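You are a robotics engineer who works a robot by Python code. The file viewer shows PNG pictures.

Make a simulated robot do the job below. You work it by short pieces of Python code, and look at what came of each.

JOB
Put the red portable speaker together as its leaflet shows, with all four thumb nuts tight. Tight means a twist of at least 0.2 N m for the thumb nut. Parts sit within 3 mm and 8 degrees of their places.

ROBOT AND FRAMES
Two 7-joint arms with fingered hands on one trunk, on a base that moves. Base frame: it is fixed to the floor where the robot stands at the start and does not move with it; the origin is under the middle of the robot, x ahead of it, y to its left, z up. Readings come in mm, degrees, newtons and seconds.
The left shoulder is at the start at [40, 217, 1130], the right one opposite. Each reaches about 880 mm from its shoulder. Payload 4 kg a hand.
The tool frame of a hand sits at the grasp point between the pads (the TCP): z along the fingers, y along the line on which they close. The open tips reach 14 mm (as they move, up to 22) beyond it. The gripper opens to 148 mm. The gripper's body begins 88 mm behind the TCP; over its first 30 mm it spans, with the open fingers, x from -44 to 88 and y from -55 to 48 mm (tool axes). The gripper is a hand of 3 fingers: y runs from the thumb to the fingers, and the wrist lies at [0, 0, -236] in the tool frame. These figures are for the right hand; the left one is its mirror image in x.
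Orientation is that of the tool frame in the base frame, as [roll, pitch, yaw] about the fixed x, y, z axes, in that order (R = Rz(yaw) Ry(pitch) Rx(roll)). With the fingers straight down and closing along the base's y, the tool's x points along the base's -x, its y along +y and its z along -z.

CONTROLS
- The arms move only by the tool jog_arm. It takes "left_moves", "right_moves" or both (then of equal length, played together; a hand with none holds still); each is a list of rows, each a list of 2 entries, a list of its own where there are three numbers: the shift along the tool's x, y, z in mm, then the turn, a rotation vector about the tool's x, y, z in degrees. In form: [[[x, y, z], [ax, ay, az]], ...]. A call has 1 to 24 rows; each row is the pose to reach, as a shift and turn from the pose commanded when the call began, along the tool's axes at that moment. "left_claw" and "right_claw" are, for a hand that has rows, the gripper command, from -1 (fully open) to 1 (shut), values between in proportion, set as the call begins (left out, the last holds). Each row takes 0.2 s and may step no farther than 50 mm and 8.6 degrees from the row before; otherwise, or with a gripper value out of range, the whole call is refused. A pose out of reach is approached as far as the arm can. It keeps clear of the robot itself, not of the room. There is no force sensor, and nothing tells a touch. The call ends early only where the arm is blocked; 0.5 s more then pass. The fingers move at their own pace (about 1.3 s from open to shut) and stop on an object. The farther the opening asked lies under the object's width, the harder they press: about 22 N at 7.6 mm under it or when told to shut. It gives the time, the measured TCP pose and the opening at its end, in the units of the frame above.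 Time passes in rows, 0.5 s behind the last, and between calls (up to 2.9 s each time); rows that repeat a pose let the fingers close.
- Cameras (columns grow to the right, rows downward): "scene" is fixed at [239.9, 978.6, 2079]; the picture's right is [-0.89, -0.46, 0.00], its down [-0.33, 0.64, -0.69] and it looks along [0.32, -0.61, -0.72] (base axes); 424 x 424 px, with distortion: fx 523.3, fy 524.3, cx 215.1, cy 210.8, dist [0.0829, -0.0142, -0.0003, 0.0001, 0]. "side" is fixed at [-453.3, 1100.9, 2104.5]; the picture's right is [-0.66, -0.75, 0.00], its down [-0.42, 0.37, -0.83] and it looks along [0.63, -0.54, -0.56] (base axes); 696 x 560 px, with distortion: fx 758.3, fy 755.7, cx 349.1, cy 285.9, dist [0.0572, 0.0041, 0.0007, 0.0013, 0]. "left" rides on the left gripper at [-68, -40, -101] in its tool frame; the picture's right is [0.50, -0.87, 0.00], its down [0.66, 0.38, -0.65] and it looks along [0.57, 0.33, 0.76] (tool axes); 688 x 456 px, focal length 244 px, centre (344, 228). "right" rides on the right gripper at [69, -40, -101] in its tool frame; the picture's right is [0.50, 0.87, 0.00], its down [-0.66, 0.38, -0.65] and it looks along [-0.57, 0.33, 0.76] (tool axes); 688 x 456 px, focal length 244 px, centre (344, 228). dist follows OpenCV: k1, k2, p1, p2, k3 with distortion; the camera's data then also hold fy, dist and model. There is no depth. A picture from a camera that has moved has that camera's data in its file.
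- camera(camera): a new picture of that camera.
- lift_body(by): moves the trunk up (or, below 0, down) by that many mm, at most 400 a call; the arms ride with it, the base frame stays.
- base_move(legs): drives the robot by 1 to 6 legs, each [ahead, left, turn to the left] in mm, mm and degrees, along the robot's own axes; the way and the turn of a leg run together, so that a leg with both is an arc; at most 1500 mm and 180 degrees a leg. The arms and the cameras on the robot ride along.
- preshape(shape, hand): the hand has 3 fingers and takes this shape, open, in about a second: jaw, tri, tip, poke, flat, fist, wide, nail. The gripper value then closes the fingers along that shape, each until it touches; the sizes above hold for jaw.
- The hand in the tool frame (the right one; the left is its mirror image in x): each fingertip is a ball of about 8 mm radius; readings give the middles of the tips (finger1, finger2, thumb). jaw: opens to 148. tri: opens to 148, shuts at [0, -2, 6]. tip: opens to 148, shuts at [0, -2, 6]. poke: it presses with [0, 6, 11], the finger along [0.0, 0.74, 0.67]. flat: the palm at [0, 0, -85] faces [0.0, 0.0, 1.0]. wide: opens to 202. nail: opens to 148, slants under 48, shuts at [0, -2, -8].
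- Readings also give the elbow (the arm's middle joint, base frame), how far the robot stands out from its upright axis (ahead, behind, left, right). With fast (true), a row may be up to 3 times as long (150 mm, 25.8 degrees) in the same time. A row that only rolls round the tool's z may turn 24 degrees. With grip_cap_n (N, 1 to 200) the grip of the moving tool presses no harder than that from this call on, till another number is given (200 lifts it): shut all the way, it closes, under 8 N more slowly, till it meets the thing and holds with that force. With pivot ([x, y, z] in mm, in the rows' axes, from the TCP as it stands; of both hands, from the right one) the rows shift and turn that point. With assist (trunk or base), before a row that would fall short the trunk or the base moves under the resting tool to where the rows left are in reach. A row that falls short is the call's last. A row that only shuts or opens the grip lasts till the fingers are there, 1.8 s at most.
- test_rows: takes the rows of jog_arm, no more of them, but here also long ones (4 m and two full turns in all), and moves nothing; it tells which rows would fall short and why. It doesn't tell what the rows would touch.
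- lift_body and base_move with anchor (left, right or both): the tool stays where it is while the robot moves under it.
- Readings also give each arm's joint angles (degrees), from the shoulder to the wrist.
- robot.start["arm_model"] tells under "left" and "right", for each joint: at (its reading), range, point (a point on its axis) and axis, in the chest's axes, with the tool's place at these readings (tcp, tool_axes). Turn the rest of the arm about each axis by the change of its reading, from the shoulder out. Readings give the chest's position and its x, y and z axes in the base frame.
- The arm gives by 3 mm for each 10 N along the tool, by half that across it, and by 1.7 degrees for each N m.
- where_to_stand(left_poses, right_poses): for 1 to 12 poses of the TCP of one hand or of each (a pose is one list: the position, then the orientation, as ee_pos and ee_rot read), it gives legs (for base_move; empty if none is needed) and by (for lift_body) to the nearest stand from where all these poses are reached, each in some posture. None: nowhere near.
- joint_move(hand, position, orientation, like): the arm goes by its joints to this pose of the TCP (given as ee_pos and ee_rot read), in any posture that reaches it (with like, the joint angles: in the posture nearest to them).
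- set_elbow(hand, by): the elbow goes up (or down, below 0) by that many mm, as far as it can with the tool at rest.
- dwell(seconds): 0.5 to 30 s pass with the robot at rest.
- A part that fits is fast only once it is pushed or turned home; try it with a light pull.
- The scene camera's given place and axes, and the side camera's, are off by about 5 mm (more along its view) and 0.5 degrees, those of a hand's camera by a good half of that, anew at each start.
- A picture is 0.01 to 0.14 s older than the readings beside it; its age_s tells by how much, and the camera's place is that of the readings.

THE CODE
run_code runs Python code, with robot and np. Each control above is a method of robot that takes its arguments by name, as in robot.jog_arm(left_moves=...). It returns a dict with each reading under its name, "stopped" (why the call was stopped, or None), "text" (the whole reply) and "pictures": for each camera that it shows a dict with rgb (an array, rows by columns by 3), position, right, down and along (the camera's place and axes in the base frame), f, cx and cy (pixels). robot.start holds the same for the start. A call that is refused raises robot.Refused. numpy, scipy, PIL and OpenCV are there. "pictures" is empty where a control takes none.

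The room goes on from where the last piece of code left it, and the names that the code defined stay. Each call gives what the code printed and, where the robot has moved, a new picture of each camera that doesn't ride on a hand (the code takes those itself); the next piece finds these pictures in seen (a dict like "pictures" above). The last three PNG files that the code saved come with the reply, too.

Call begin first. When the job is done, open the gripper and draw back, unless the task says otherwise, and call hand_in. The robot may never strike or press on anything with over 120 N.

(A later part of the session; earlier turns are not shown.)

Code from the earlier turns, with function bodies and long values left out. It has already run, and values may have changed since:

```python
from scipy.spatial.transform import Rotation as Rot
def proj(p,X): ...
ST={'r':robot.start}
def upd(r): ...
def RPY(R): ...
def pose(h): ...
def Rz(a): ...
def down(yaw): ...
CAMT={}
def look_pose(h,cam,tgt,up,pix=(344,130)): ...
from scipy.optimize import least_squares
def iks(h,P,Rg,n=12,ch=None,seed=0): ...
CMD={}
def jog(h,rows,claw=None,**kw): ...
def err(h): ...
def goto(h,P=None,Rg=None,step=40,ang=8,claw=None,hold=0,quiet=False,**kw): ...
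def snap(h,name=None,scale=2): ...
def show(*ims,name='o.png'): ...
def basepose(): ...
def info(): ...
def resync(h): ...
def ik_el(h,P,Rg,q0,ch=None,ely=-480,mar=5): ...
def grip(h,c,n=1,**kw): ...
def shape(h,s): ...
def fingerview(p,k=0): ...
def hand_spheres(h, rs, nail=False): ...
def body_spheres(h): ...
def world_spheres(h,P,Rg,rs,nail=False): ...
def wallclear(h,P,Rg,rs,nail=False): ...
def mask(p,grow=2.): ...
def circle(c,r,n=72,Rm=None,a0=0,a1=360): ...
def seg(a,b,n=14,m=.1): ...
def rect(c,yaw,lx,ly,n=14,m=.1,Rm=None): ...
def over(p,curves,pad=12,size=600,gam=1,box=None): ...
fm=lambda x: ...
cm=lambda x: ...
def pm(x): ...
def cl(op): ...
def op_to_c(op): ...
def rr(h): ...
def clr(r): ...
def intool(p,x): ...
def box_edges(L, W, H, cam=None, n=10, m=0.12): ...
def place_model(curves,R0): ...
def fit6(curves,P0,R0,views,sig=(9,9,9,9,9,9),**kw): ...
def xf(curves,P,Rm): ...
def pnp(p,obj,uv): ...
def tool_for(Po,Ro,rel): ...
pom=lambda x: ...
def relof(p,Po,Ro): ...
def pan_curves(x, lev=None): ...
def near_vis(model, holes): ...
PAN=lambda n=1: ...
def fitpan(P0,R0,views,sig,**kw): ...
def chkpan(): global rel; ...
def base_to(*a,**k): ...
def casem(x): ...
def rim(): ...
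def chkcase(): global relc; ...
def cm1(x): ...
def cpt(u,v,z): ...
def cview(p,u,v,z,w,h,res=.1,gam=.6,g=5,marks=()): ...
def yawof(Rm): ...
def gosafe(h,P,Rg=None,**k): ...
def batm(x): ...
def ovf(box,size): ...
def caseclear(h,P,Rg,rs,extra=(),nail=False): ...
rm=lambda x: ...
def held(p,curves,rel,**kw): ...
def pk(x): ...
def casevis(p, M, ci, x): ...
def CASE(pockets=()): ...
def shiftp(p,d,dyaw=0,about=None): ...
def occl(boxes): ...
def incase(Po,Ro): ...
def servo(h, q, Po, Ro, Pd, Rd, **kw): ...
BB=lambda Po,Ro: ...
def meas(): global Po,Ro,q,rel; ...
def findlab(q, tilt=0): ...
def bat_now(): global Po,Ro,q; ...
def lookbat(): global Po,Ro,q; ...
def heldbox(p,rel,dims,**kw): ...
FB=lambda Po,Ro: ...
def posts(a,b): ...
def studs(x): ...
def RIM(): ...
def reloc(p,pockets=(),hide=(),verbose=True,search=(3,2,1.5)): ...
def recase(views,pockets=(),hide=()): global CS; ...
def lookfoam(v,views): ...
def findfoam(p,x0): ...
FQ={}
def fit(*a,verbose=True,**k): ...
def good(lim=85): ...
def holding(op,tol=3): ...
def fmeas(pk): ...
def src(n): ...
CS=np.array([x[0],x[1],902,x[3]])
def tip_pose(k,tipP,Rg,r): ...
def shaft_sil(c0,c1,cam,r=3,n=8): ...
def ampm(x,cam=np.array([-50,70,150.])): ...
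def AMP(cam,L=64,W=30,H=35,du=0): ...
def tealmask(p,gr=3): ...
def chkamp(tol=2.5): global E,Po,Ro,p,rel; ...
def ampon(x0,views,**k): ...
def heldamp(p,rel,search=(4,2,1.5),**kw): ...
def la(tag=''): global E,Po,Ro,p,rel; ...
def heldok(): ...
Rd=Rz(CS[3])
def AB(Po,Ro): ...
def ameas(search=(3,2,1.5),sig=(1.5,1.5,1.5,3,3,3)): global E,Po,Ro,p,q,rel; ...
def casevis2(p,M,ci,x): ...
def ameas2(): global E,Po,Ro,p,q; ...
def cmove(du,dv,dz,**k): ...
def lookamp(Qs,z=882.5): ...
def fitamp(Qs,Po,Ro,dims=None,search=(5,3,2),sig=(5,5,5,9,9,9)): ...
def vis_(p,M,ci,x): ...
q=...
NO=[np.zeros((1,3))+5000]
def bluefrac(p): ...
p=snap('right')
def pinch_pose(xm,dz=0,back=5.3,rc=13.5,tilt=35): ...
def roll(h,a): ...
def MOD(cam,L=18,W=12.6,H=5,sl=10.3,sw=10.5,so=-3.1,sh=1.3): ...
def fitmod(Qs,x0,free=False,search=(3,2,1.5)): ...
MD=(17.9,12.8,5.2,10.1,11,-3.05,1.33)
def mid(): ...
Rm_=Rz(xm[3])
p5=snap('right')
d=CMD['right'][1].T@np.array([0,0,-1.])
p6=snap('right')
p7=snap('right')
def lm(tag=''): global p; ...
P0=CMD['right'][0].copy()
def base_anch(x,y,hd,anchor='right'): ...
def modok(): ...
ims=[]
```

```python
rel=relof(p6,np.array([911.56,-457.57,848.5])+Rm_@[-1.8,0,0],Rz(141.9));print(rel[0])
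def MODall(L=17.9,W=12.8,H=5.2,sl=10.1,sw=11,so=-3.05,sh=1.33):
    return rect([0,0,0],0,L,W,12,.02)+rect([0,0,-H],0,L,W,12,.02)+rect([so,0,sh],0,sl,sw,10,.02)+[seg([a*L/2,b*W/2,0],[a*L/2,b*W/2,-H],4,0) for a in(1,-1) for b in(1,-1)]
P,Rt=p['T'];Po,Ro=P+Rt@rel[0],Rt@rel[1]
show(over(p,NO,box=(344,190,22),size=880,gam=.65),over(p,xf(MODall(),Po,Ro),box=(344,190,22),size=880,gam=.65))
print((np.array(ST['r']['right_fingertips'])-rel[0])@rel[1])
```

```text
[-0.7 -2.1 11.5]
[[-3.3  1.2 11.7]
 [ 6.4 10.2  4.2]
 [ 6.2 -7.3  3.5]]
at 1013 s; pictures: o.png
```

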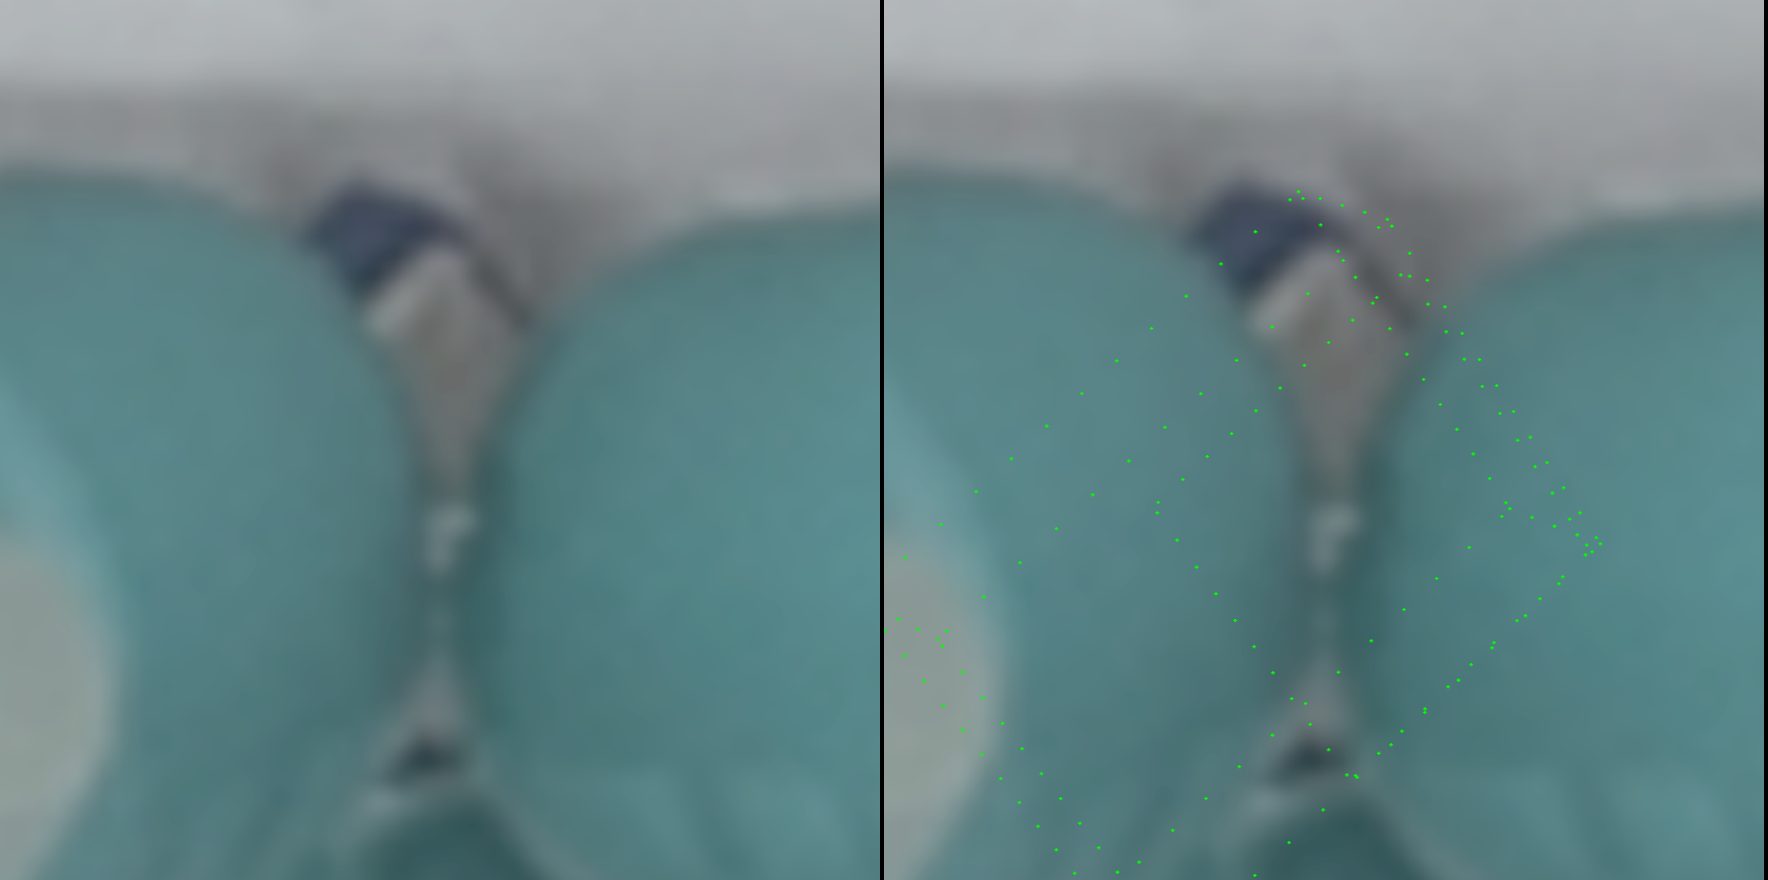

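```python
def refine_rel(p,rel,pts,sig=(1,1,.8,2,2,3)):
    P,Rt=p['T'];Po,Ro=P+Rt@rel[0],Rt@rel[1];sig=np.array(sig,float)
    def f(x):
        R_=Rot.from_rotvec(np.radians(x[3:])).as_matrix()@Ro;r=[]
        for kind,a,b,uv in pts:
            A=proj(p,Po+x[:3]+R_@np.array(a));uv=np.array([344-22,190-22])+np.array(uv)/20.
            if kind=='pt': r+=list((A-uv)/.4)
            else:
                B=proj(p,Po+x[:3]+R_@np.array(b));t=(B-A)/np.linalg.norm(B-A);r.append(((uv-A)@[-t[1],t[0]])/.3)
        return np.r_[r,x/sig]
    s=least_squares(f,np.zeros(6));x=s.x;print(x,s.fun.round(1))
    return relof(p,Po+x[:3],Rot.from_rotvec(np.radians(x[3:])).as_matrix()@Ro)
pts=[('pt',(-8.95,-6.4,-5.2),None,(355,178)),('pt',(-8.1,-5.5,1.33),None,(450,245)),
     ('ln',(-8.95,-6.4,-5.2),(8.95,-6.4,-5.2),(305,228)),('ln',(-8.1,-5.5,1.33),(2,-5.5,1.33),(372,318)),('ln',(-8.95,-6.4,0),(-8.95,6.4,0),(535,315))]
relm=refine_rel(p,rel,pts);print(relm[0],(np.array(ST['r']['right_fingertips'])-relm[0])@relm[1])
P,Rt=p['T'];Po,Ro=P+Rt@relm[0],Rt@relm[1];print(Po,RPY(Ro))
show(over(p,xf(MODall(),Po,Ro),box=(344,190,22),size=880,gam=.65),name='a.png')
ims=[]
yw=RPY(Ro)[2];R0=CMD['right'][1].copy()
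for P,y in (([735,-425,885],110),([700,-420,920],75),([650,-405,938],35)):
    gosafe('right',P,Rz(y-yw)@R0,step=10,ang=4,seg=40);lm();modok()
info();show(*ims)
```

```text
[ 0.5  1.3 -0.6 -1.9  2.3  2.4] [-0.1 -0.6  0.7 -0.4 -0.6  1.1 -0.8  0.5  1.3 -0.7 -1.   1.2  0.8]
[-0.9 -3.6 11.6] [[-3.8  3.2 12.2]
 [ 6.2 11.4  4.2]
 [ 5.4 -6.1  4.4]]
[ 765.5 -426.5  856.8] [  3.1  -0.4 134.5]
 [[6.9, 3.6, 3.8], [-8.2, 5.4, 4.4], [0.2, -10.0, 5.0]] [ 736.3 -424.9  884.7]
blue 0.5
 [[6.9, 3.6, 3.8], [-8.2, 5.4, 4.4], [0.2, -10.0, 5.0]] [ 701.  -420.8  919.5]
blue 0.53
 [[6.9, 3.6, 3.8], [-8.2, 5.4, 4.4], [0.2, -10.0, 5.0]] [ 650.9 -405.3  938.6]
blue 0.78
left [465.3, 331.3, 1078.5] [179.0, 0.1, -70.4] q [121.2, 49.3, -99.2, 107.8, -107.3, 121.4, 26.7] el [264.0, 521.0, 1266.2] open 147.6
right [650.9, -405.3, 938.6] [160.8, -29.7, -112.7] q [104.1, 38.2, -131.6, 46.4, -123.7, 137.2, -14.6] el [486.3, -353.3, 1189.4] open 7.6
[82.7, 5.0, 9.6] [677.0, 276.0, 544.0, 582.0] [87.5, 7.4, 1136.8]
at 1022 s; pictures: scene, side, a.png, o.png
```

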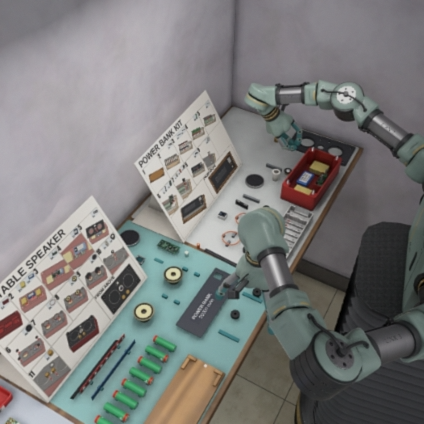

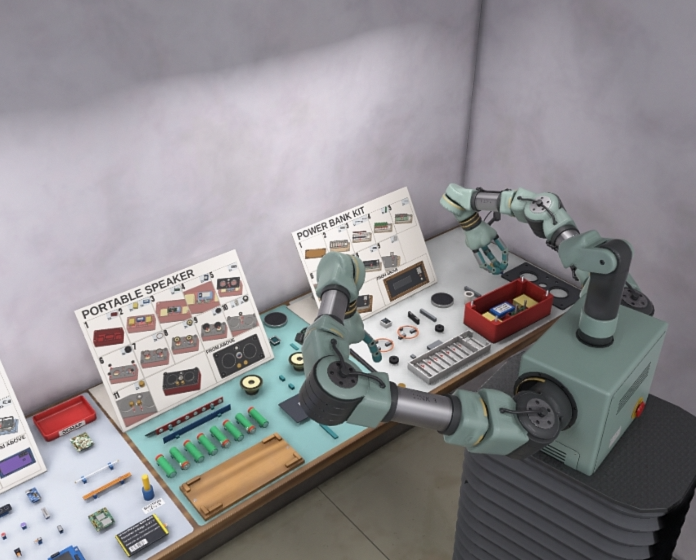

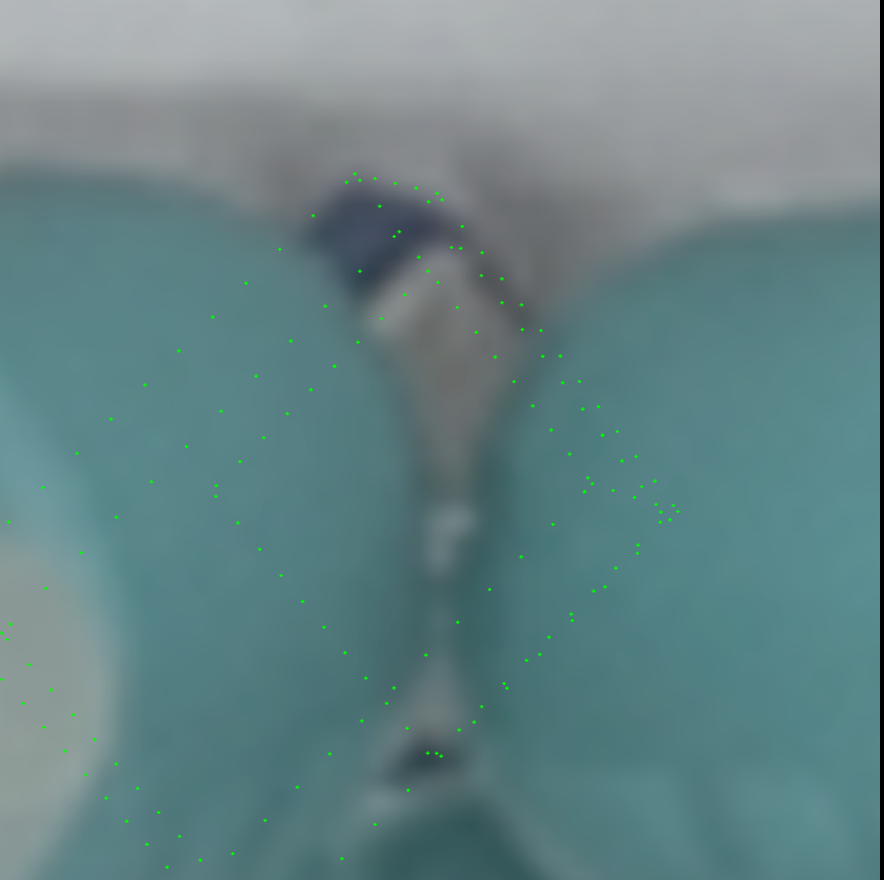

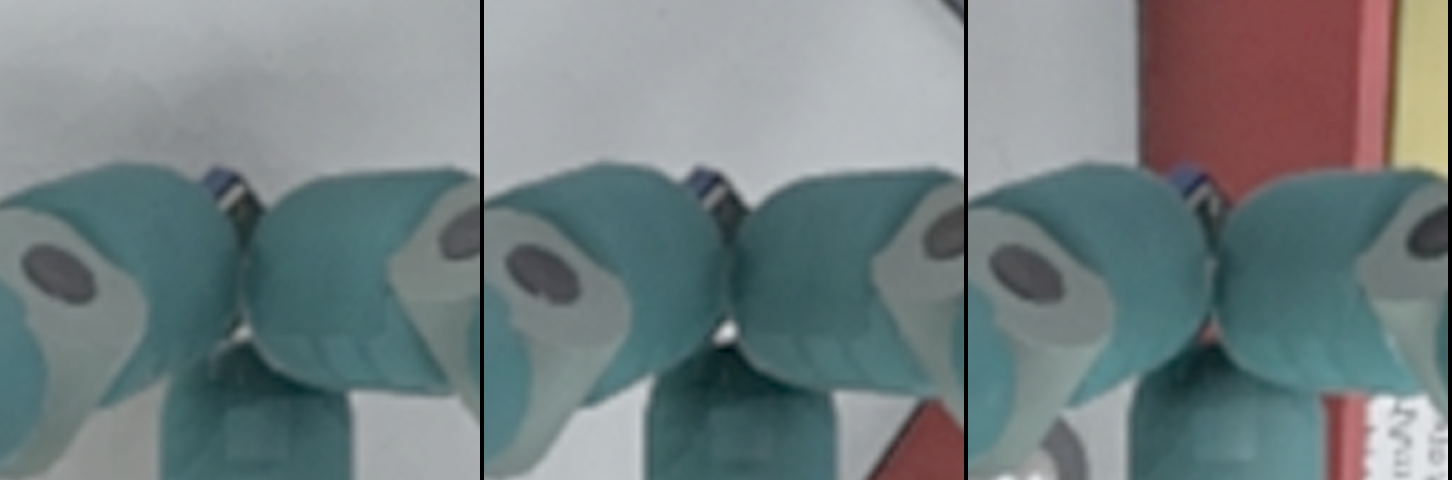

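```python
ims=[]
Pt,Rt=tool_for(cpt(-15,0,928),Rd,relm)
gosafe('right',[590,-370,940],Rz(10-yw)@R0,step=10,ang=4,seg=40);lm();modok()
gosafe('right',Pt,Rt,step=10,ang=4,seg=40);lm();modok();info()
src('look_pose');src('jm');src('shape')
tgt=cpt(-15,0,926)
for cam,up in ((cpt(-55,135,945),[1,0,0]),(cpt(-55,135,945),[1,0,-.5]),(cpt(-55,135,945),[-1,0,0])):
    PL,RL=look_pose('left',cam,tgt,np.array(up,float),pix=(344,70))[:2]
    print(incase(PL,RL)[0],'wrist',incase(PL+RL@[0,0,-236],RL)[0],[(o[0].round().tolist(),o[1],o[2].round().tolist()) for o in iks('left',PL,RL)[:3]])
```

```text
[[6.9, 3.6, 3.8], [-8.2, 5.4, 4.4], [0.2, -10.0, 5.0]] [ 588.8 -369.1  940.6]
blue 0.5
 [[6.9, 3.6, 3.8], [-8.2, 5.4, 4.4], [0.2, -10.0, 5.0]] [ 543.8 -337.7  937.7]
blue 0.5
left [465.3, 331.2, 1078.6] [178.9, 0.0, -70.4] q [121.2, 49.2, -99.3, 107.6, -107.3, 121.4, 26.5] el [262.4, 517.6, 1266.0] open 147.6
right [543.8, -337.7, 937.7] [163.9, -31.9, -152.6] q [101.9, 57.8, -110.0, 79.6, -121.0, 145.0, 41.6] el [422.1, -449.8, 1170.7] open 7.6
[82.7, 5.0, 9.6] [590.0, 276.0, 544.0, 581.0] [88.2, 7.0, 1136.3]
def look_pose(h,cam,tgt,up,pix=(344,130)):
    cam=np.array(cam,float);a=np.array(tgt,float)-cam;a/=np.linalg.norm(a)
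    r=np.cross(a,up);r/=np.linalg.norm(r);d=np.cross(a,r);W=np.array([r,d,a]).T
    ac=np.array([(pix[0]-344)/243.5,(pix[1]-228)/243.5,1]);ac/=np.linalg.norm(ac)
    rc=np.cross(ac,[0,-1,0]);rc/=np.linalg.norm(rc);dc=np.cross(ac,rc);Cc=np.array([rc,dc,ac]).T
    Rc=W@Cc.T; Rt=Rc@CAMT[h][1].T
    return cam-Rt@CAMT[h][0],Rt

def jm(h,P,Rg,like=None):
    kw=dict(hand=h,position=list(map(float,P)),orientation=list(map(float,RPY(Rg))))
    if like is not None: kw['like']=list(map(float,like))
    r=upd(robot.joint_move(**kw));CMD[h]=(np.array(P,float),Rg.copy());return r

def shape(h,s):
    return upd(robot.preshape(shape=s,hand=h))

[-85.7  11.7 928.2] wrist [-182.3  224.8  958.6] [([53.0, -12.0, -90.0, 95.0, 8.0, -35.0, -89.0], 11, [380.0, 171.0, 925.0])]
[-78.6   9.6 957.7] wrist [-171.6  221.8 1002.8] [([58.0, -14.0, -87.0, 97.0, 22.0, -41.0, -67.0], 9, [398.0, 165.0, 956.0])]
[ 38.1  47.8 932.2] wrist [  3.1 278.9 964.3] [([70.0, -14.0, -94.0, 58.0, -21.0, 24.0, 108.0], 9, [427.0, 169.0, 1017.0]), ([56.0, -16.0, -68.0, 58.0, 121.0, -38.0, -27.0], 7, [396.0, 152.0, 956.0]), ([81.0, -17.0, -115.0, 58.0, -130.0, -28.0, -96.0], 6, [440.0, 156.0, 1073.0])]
at 1028 s; pictures: scene, side
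```

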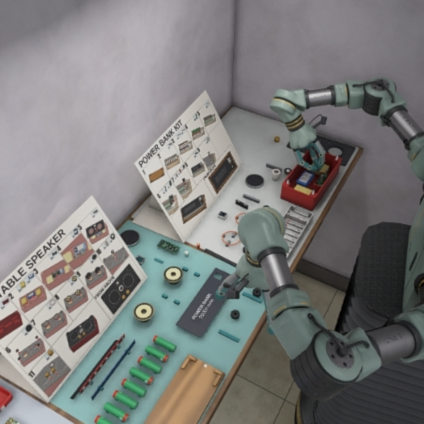

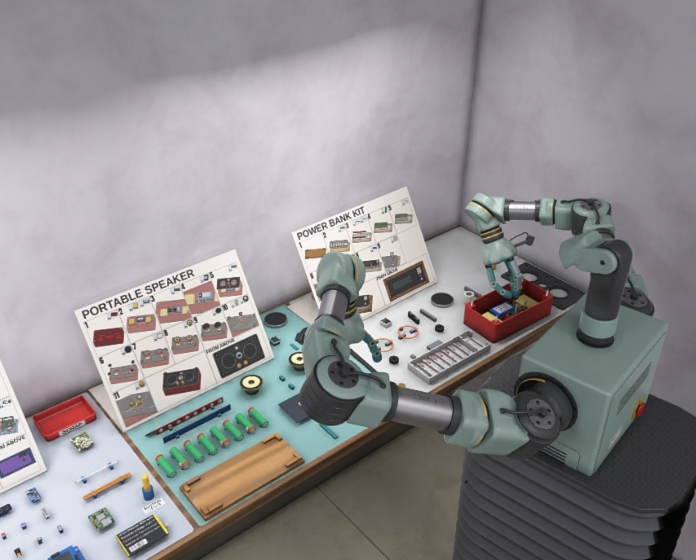

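```python
camt=CAMT['right'][0];dray=relm[0]-camt;dray/=np.linalg.norm(dray)
relm=(relm[0]+1.3*dray,relm[1]);print((np.array(ST['r']['right_fingertips'])-relm[0])@relm[1])
def SOCK(): return xf(rect([-37.2,0,883],0,19.7,14.4,12,.05)+[circle([-40.2,s*17,917.9],3,12) for s in(1,-1)],np.array([CS[0],CS[1],0]),Rd)
def mmeas():
    global p,q,Po,Ro
    p=snap('right');modok();q=reloc(p,verbose=False);good(85);P,Rt=q['T'];Po,Ro=P+Rt@relm[0],Rt@relm[1]
    print('mod',*incase(Po,Ro),'case',q['case'],FQ['txt'].split(' n ')[1],'err',err('right')[0],rr('right')[0])
    ims.append(over(q,xf(MODall(),Po,Ro)+SOCK(),box=(344,185,50),size=640,gam=.55))
ims=[];mmeas()
for u,z in ((-30,915),(-32.5,903),(-33,896)):
    servo('right',q,Po,Ro,cpt(u,0,z),Rd,step=5,ang=2);mmeas()
show(*ims[1:])
```

```text
[[-3.5  2.7 13.3]
 [ 6.5 10.8  5.3]
 [ 5.6 -6.7  5.6]]
blue 0.53
mod [-15.    0.3 926.8] [-0.1  0.1  0.1] case [ 553.9 -341.2  901.5   -3.4] [139] med 0.13 in 99% err [ 0.6  0.2 -1.1] [ 7.8  9.8 10. ]
blue 0.19
mod [-29.8   0.2 914.2] [0.  0.2 0.1] case [ 553.5 -341.5  902.5   -3.5] [133] med 0.10 in 100% err [ 0.9 -0.3 -0.7] [ 7.8  9.8 10. ]
blue 0.0
Traceback (most recent call last):
  File "code170", line 12, in <module>
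    servo('right',q,Po,Ro,cpt(u,0,z),Rd,step=5,ang=2);mmeas()
                                                      ~~~~~^^
  File "code170", line 7, in mmeas
    p=snap('right');modok();q=reloc(p,verbose=False);good(85);P,Rt=q['T'];Po,Ro=P+Rt@relm[0],Rt@relm[1]
                    ~~~~~^^
  File "code166", line 8, in modok
    if b<.15: show(*ims[-4:]);raise RuntimeError('module not seen')
                              ^^^^^^^^^^^^^^^^^^^^^^^^^^^^^^^^^^^^^
RuntimeError: module not seen
at 1030 s; pictures: scene, side, o.png
```

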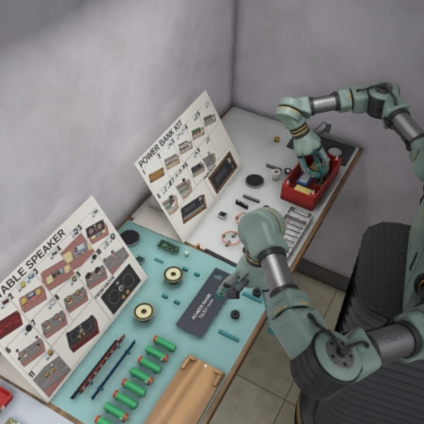

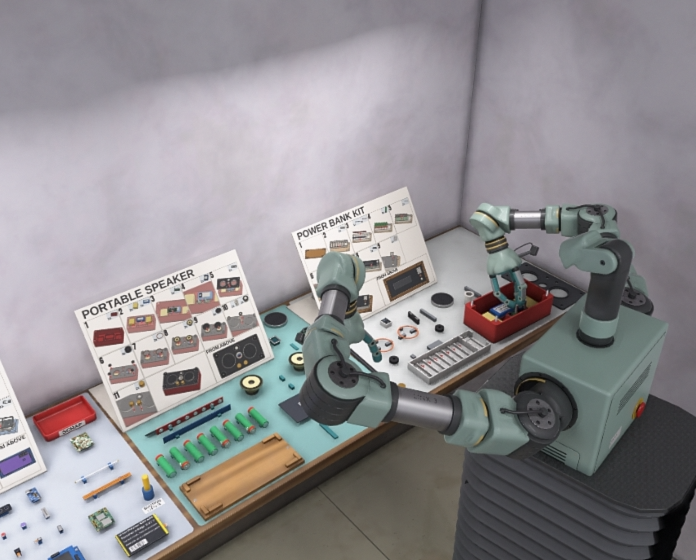

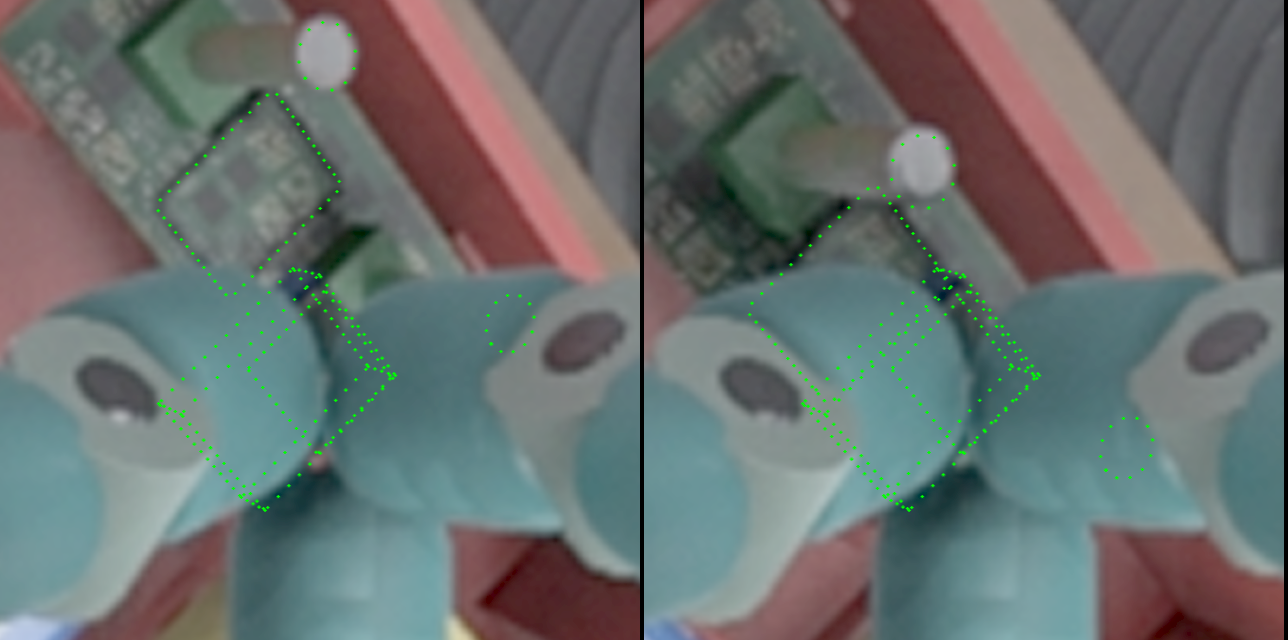

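```python
def modok(): 
    r=rr('right')[0]
    if abs(r[0]-7.8)>1.6: print('fingers changed',r)
ims=[];mmeas();show(over(q,NO,box=(344,185,36),size=800,gam=.45),ims[0])
```

```text
mod [-32.9  -0.3 903.2] [ 0.3 -0.3  0.1] case [ 553.4 -341.5  902.4   -3.5] [116] med 0.09 in 100% err [ 0.2 -0.7 -0.6] [ 7.8  9.8 10. ]
at 1030 s; pictures: o.png
```

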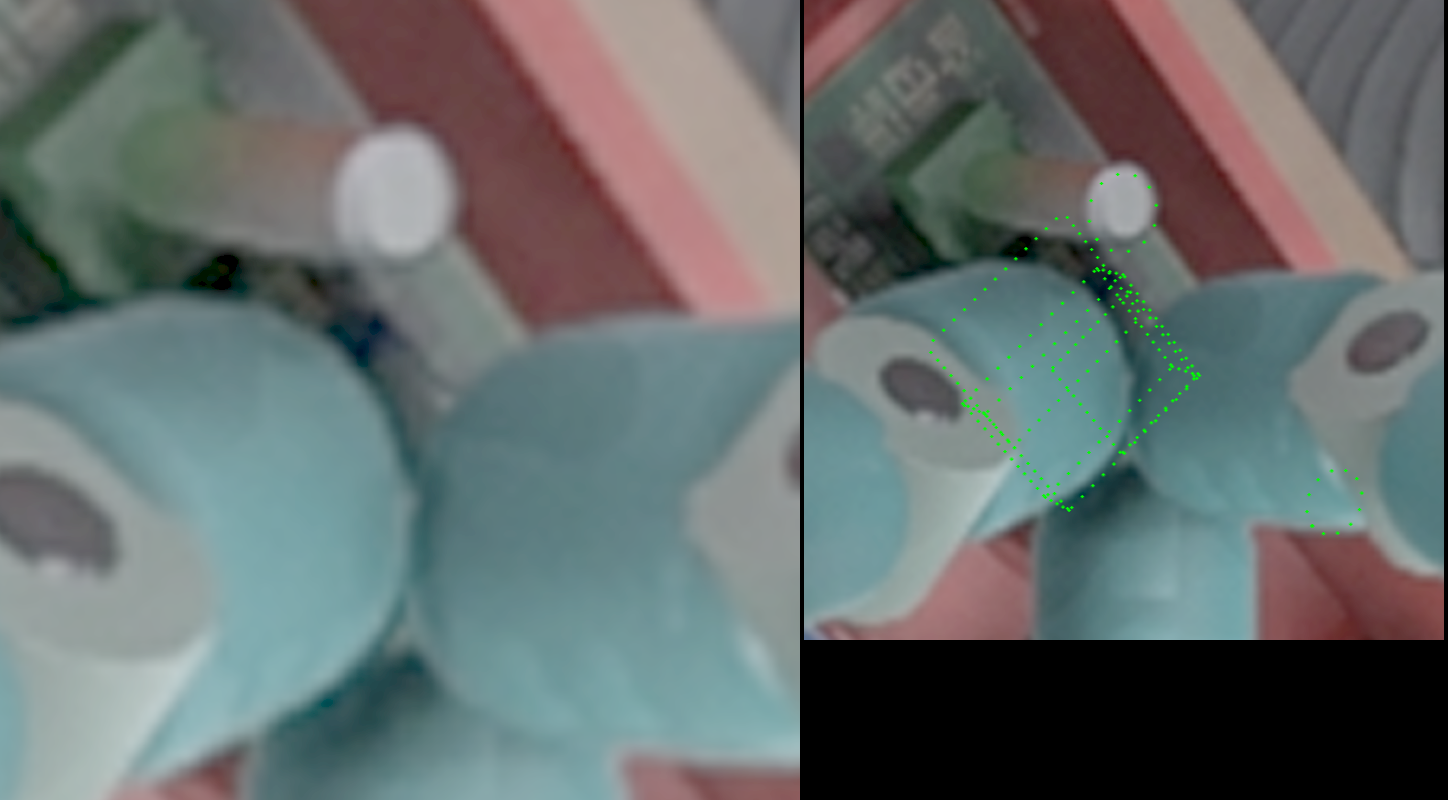

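```python
ims=[]
for u,z in ((-33,896),(-33.2,892),(-33.2,889.3)):
    servo('right',q,Po,Ro,cpt(u,-.3,z),Rd,step=4,ang=2);mmeas()
show(*[over(q,NO,box=(344,185,36),size=640,gam=.45)],*ims[1:])
```

```text
mod [-33.5   0.3 896. ] [-0.4  0.1  0.2] case [ 554.  -341.9  902.4   -3.6] [85] med 0.10 in 100% err [ 0.9 -0.9 -0.6] [ 7.8  9.8 10. ]
mod [-32.8   0.2 892.2] [ 0.2 -0.1 -0.3] case [ 553.8 -341.5  902.    -3.4] [70] med 0.10 in 100% err [ 0.3  0.9 -0.6] [ 7.8  9.8 10. ]
mod [-32.7   0.4 891.6] [-0.1 -0.3  0.1] case [ 554.  -341.   901.6   -3.5] [67] med 0.10 in 100% err [0.7 1.6 1.8] [ 7.8  9.8 10. ]
at 1033 s; pictures: scene, side, o.png
```

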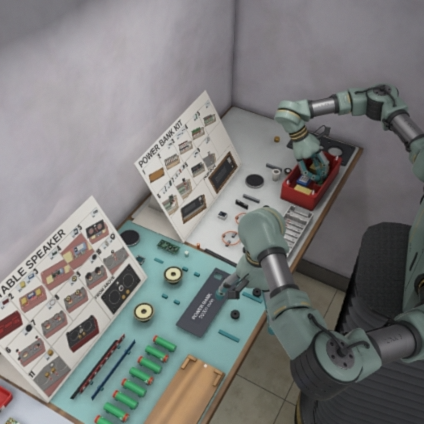

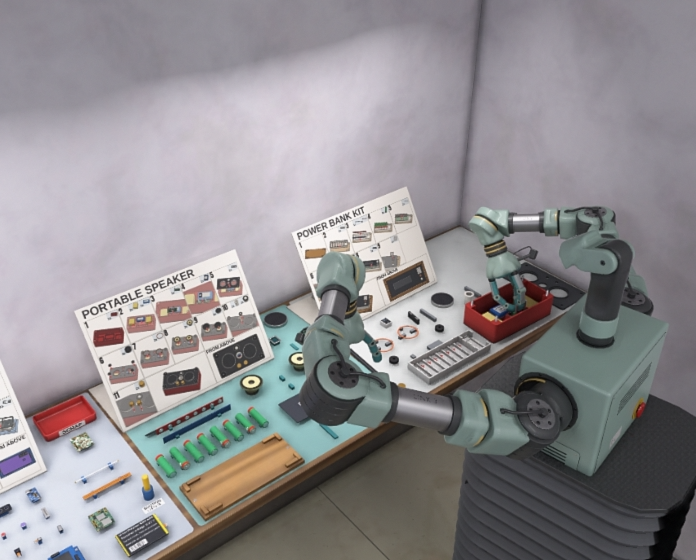

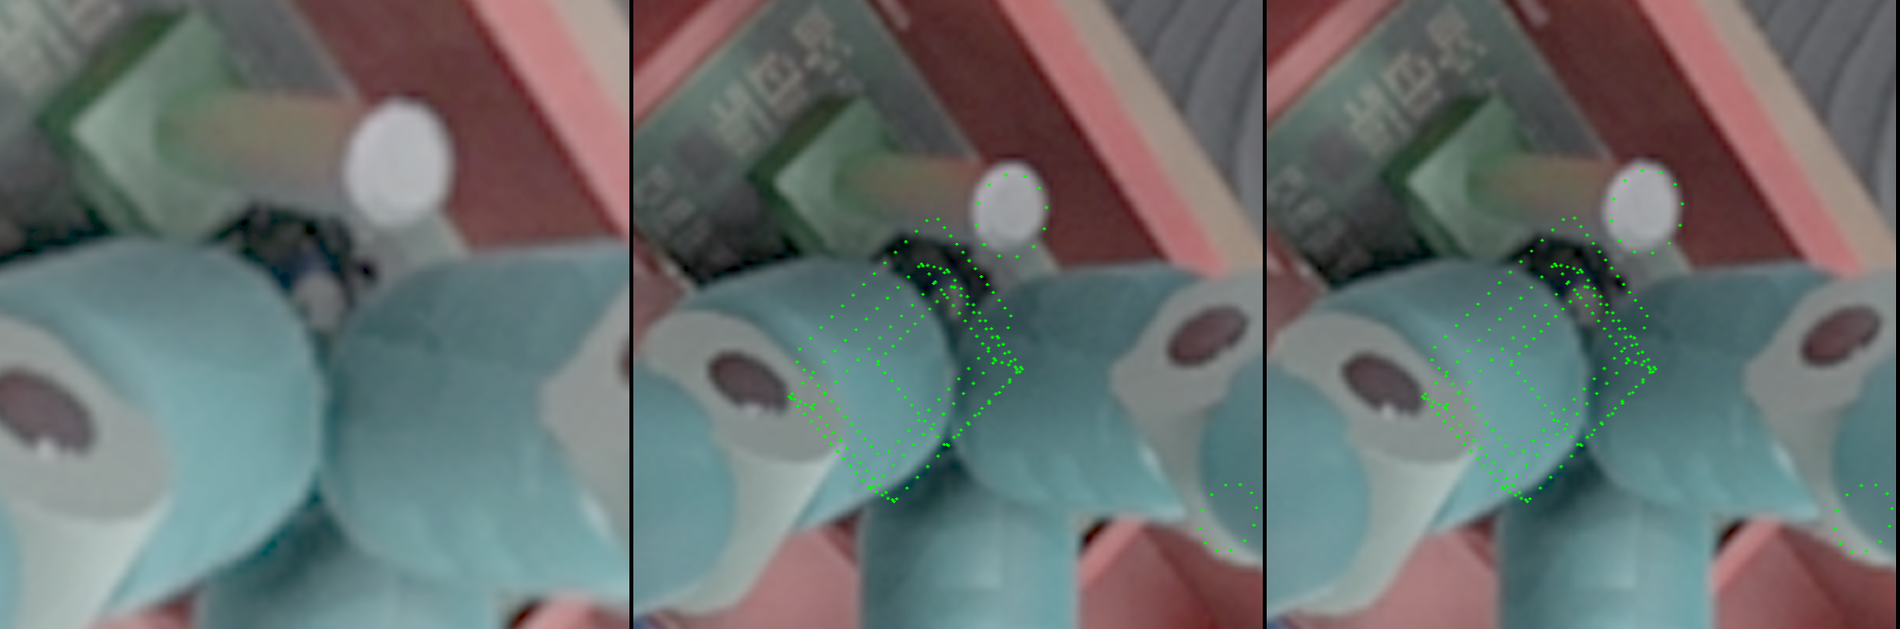

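```python
cmove(0.5,1,2);mmeas()
grip('right',clr(15.5),4);print(rr('right'),err('right')[0])
p5=snap('right')
cmove(3,0,10,step=4);p6=snap('right')
cmove(12,0,35,step=10)
gosafe('right',cpt(-25,0,950),down(90),claw=clr(55));pA=snap('right')
gosafe('right',cpt(-32,0,940),down(147));pB=snap('right')
Qs=[reloc(p,verbose=False) for p in (pA,pB)]
show(*[over(p,NO,box=(344,185,36),size=480,gam=.45) for p in (p5,p6)],name='a.png')
show(*[cview(q,-37,0,887,50,40,res=.06,gam=.55) for q in Qs],name='b.png')
```

```text
mod [-32.7   0.4 891.7] [-0.1 -0.3  0.2] case [ 553.7 -341.5  901.8   -3.6] [67] med 0.08 in 100% err [ 0.3  0.6 -0.1] [ 7.8  9.8 10. ]
(array([15.3, 15.7, 14.7]), array([5.6, 6.4, 6.7])) [ 0.1 -0.2 -0.6]
at 1042 s; pictures: scene, side, a.png, b.png
```

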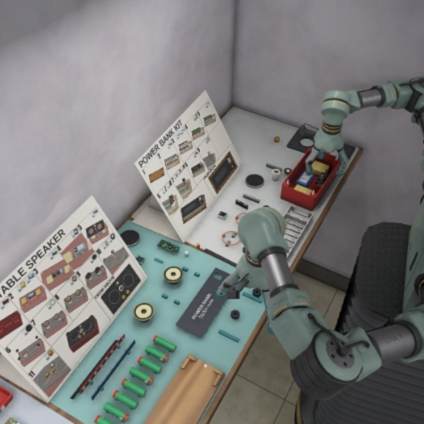

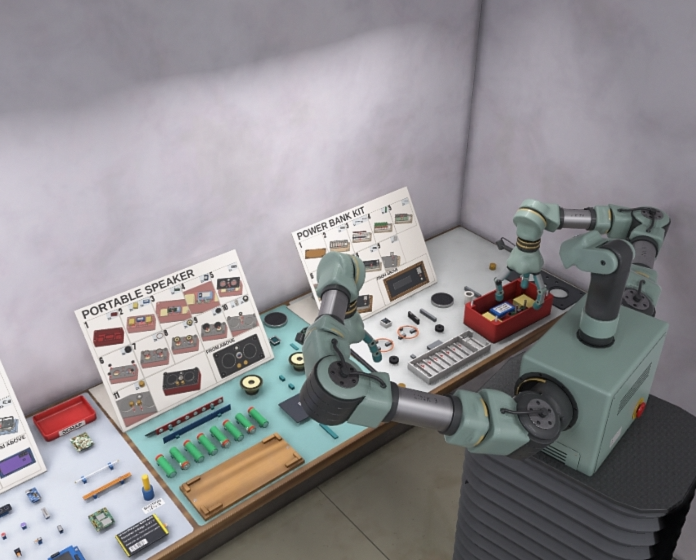

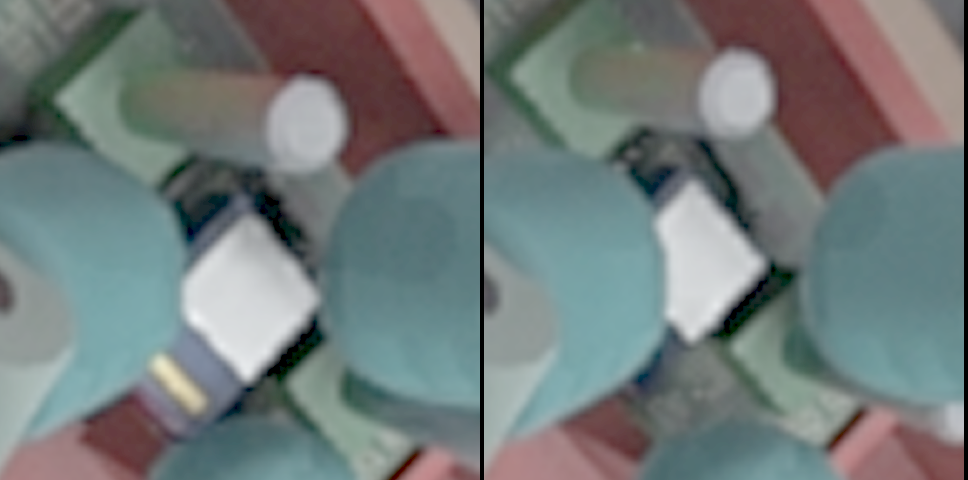

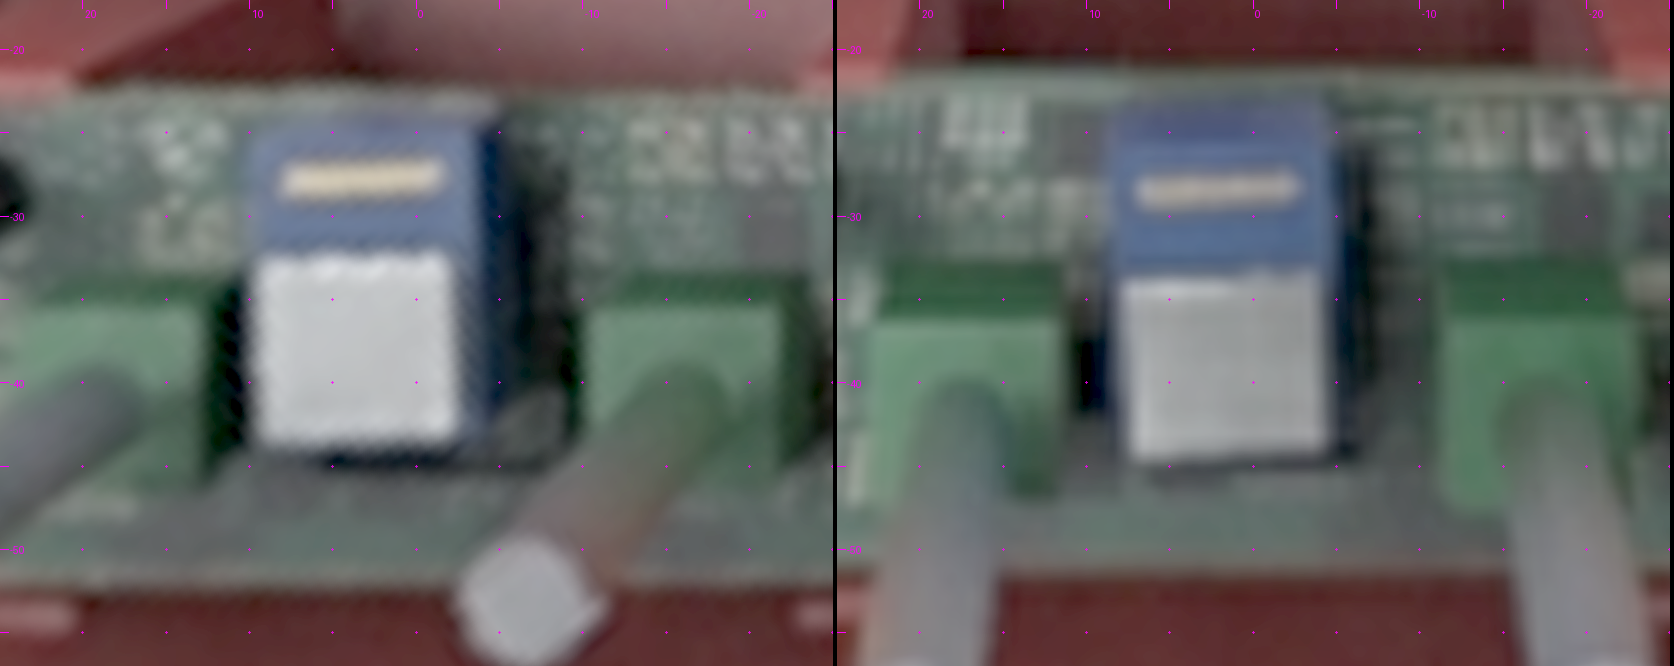

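```python
gosafe('right',cpt(-25,0,950),down(205));pC=snap('right');Qs.append(reloc(pC,verbose=False))
def SH(): return rect([-3.05,0,1.33],0,10.1,11,10,.12)
def fitmod6(Qs,Po,Ro,search=(4,2,1.5),sig=(4,4,4,9,9,9)):
    for q in Qs: tealmask(q)
    Es=[]
    for q in Qs:
        c=Ro.T@(q['position']-Po);Es.append(SH()+[e for e in MOD(c,*MD) if abs(e[0,2]-1.33)>.01])
    ids=np.concatenate([[k]*len(e) for k,e in enumerate(Es)])
    def vis(p,M,ci,x):
        o=occl([(cpt(-40.2,s*17,881.9),Rd,[-5.8,-5.8,0],[5.8,5.8,9.5]) for s in(1,-1)]+[(cpt(-40.2,s*17,881.9),Rd,[-3.5,-3.5,0],[3.5,3.5,36.5]) for s in(1,-1)])
        return (ids[ci]==[i for i,q in enumerate(Qs) if q is p][0])&o(p,M,ci,x)&casevis2(p,M,ci,x)
    Po,Ro=fit6(sum(Es,[]),Po,Ro,Qs,search=search,sig=sig,vis=vis,thr=6);print('MOD',*incase(Po,Ro))
    return Po,Ro,[over(q,xf(e,Po,Ro)+SOCK()[:4],size=620,gam=.55,pad=8) for q,e in zip(Qs,Es)]
Po,Ro,ims=fitmod6(Qs,cpt(-33.5,1.8,889),Rd@Rz(1.5));show(*ims)
```

```text
fit [520.35, -337.69, 890.75, 2.78, 0.36, 0.77] n [67, 59, 66] med 0.27 in 91%
MOD [-33.1   1.9 890.7] [2.8 0.4 2.3]
at 1044 s; pictures: scene, side, o.png
```

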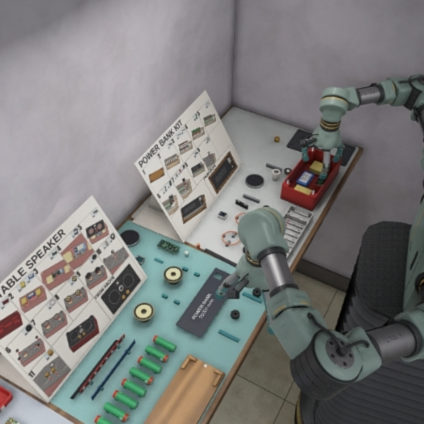

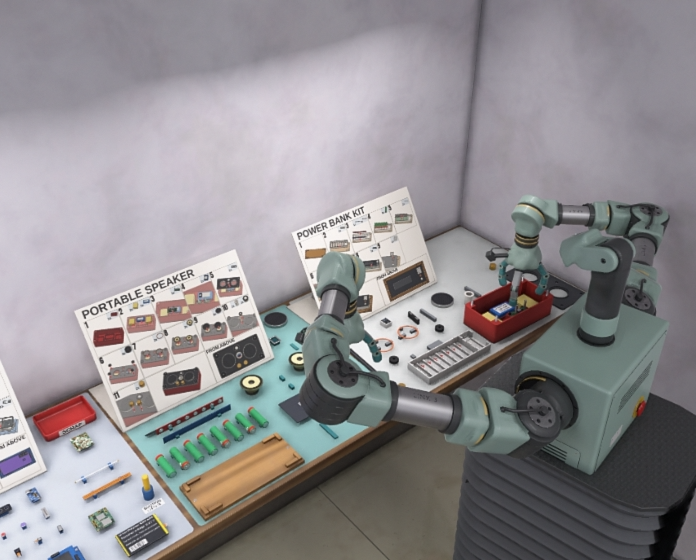

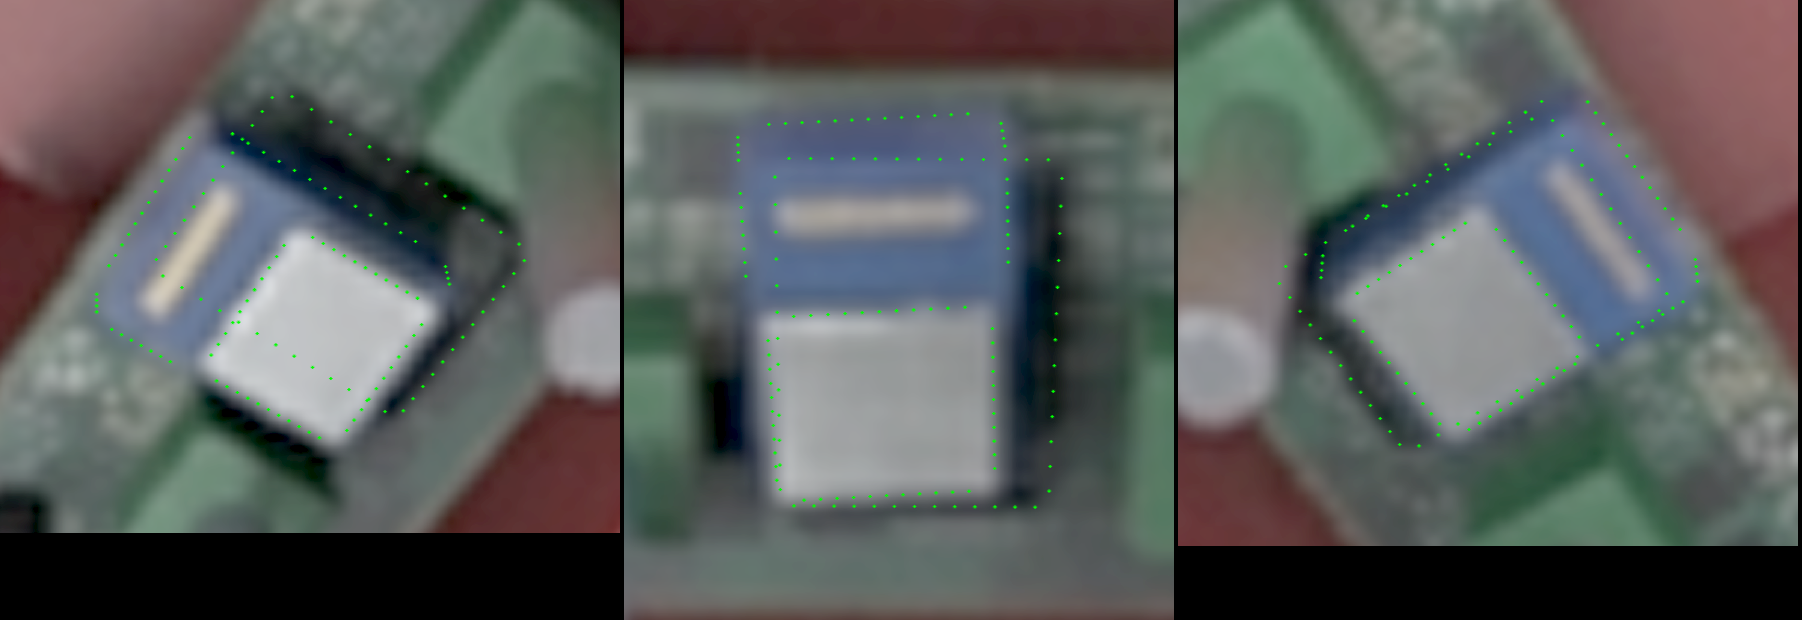

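```python
gosafe('right',cpt(-5,2,935),Rd@down(210),claw=clr(9.5),grip_cap_n=20);grip('right',clr(9.5),4);print(ST['r']['right_fingertips'])
goto('right',cpt(-6,2,896.5),step=10);p=snap('right');q=reloc(p)
print([incase(q['T'][0]+q['T'][1]@np.array(t),Rd)[0] for t in ST['r']['right_fingertips']])
show(over(q,xf(MODall(),Po,Ro)+SOCK(),box=(320,205,50),size=900,gam=.55))
```

```text
[[18.8, 11.2, 5.9], [-17.9, 11.3, 5.5], [0.2, -17.8, 6.5]]
fit [553.58, -341.29, 903.05, -3.37] n [99] med 0.12 in 99%
[array([  3.1,   1.3, 888.1]), array([-10.8,  -6.2, 888. ]), array([-11.1,  11.2, 888.6])]
at 1048 s; pictures: scene, side, o.png
```

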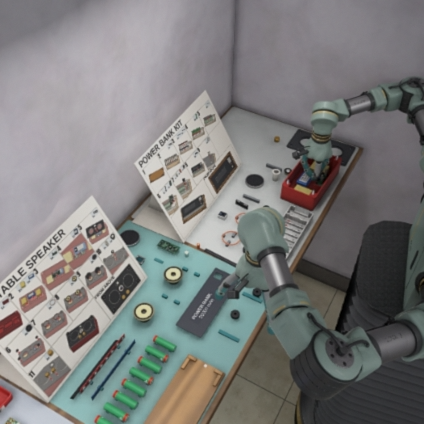

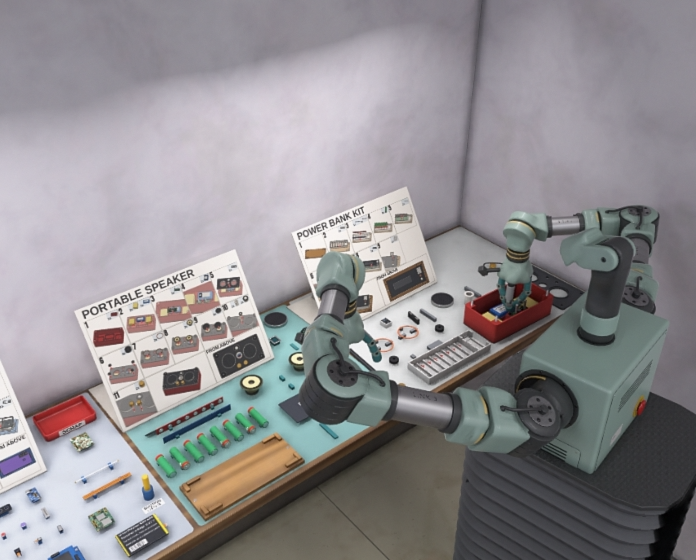

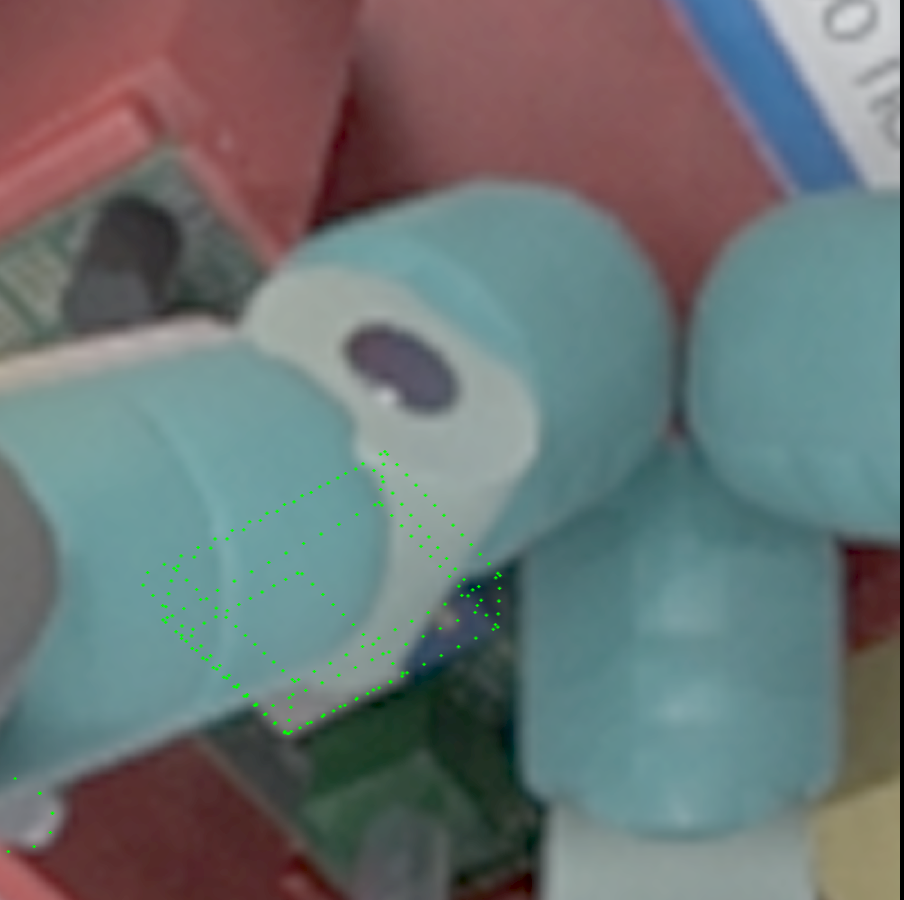

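```python
def tipsq(q): return np.array([incase(q['T'][0]+q['T'][1]@np.array(t),Rd)[0] for t in ST['r']['right_fingertips']])
def tipto(tg,ks=(1,2),n=1):
    global p,q
    for it in range(n):
        d=np.array(tg)-tipsq(q)[list(ks)].mean(0);cmove(*d,step=3);p=snap('right');q=reloc(p,verbose=False);good(85)
        print(tg,tipsq(q)[list(ks)].mean(0),'err',err('right')[0],q['case'])
ims=[]
for tg in ((-15,2,890.5),(-17.5,1.3,890.5),(-19.2,.5,890.5)):
    tipto(tg);ims.append(over(q,xf(MODall(),Po,Ro)[:8:1][2:4]+xf(SH(),Po,Ro)+xf(SH(),cpt(-37.2,0,887.1),Rd)[2:3],box=(325,212,28),size=620,gam=.5))
show(*ims)
```

```text
(-15, 2, 890.5) [-15.1   2.6 891.3] err [-1.5  1.2 -0.5] [ 553.5 -341.8  902.8   -3.4]
(-17.5, 1.3, 890.5) [-17.2   1.5 891. ] err [-1.  -0.4 -1.2] [ 553.  -341.7  902.3   -3.3]
(-19.2, 0.5, 890.5) [-19.   -0.8 890.3] err [-0.6 -0.3 -0.2] [ 553.  -340.8  902.6   -3.3]
at 1050 s; pictures: scene, side, o.png
```

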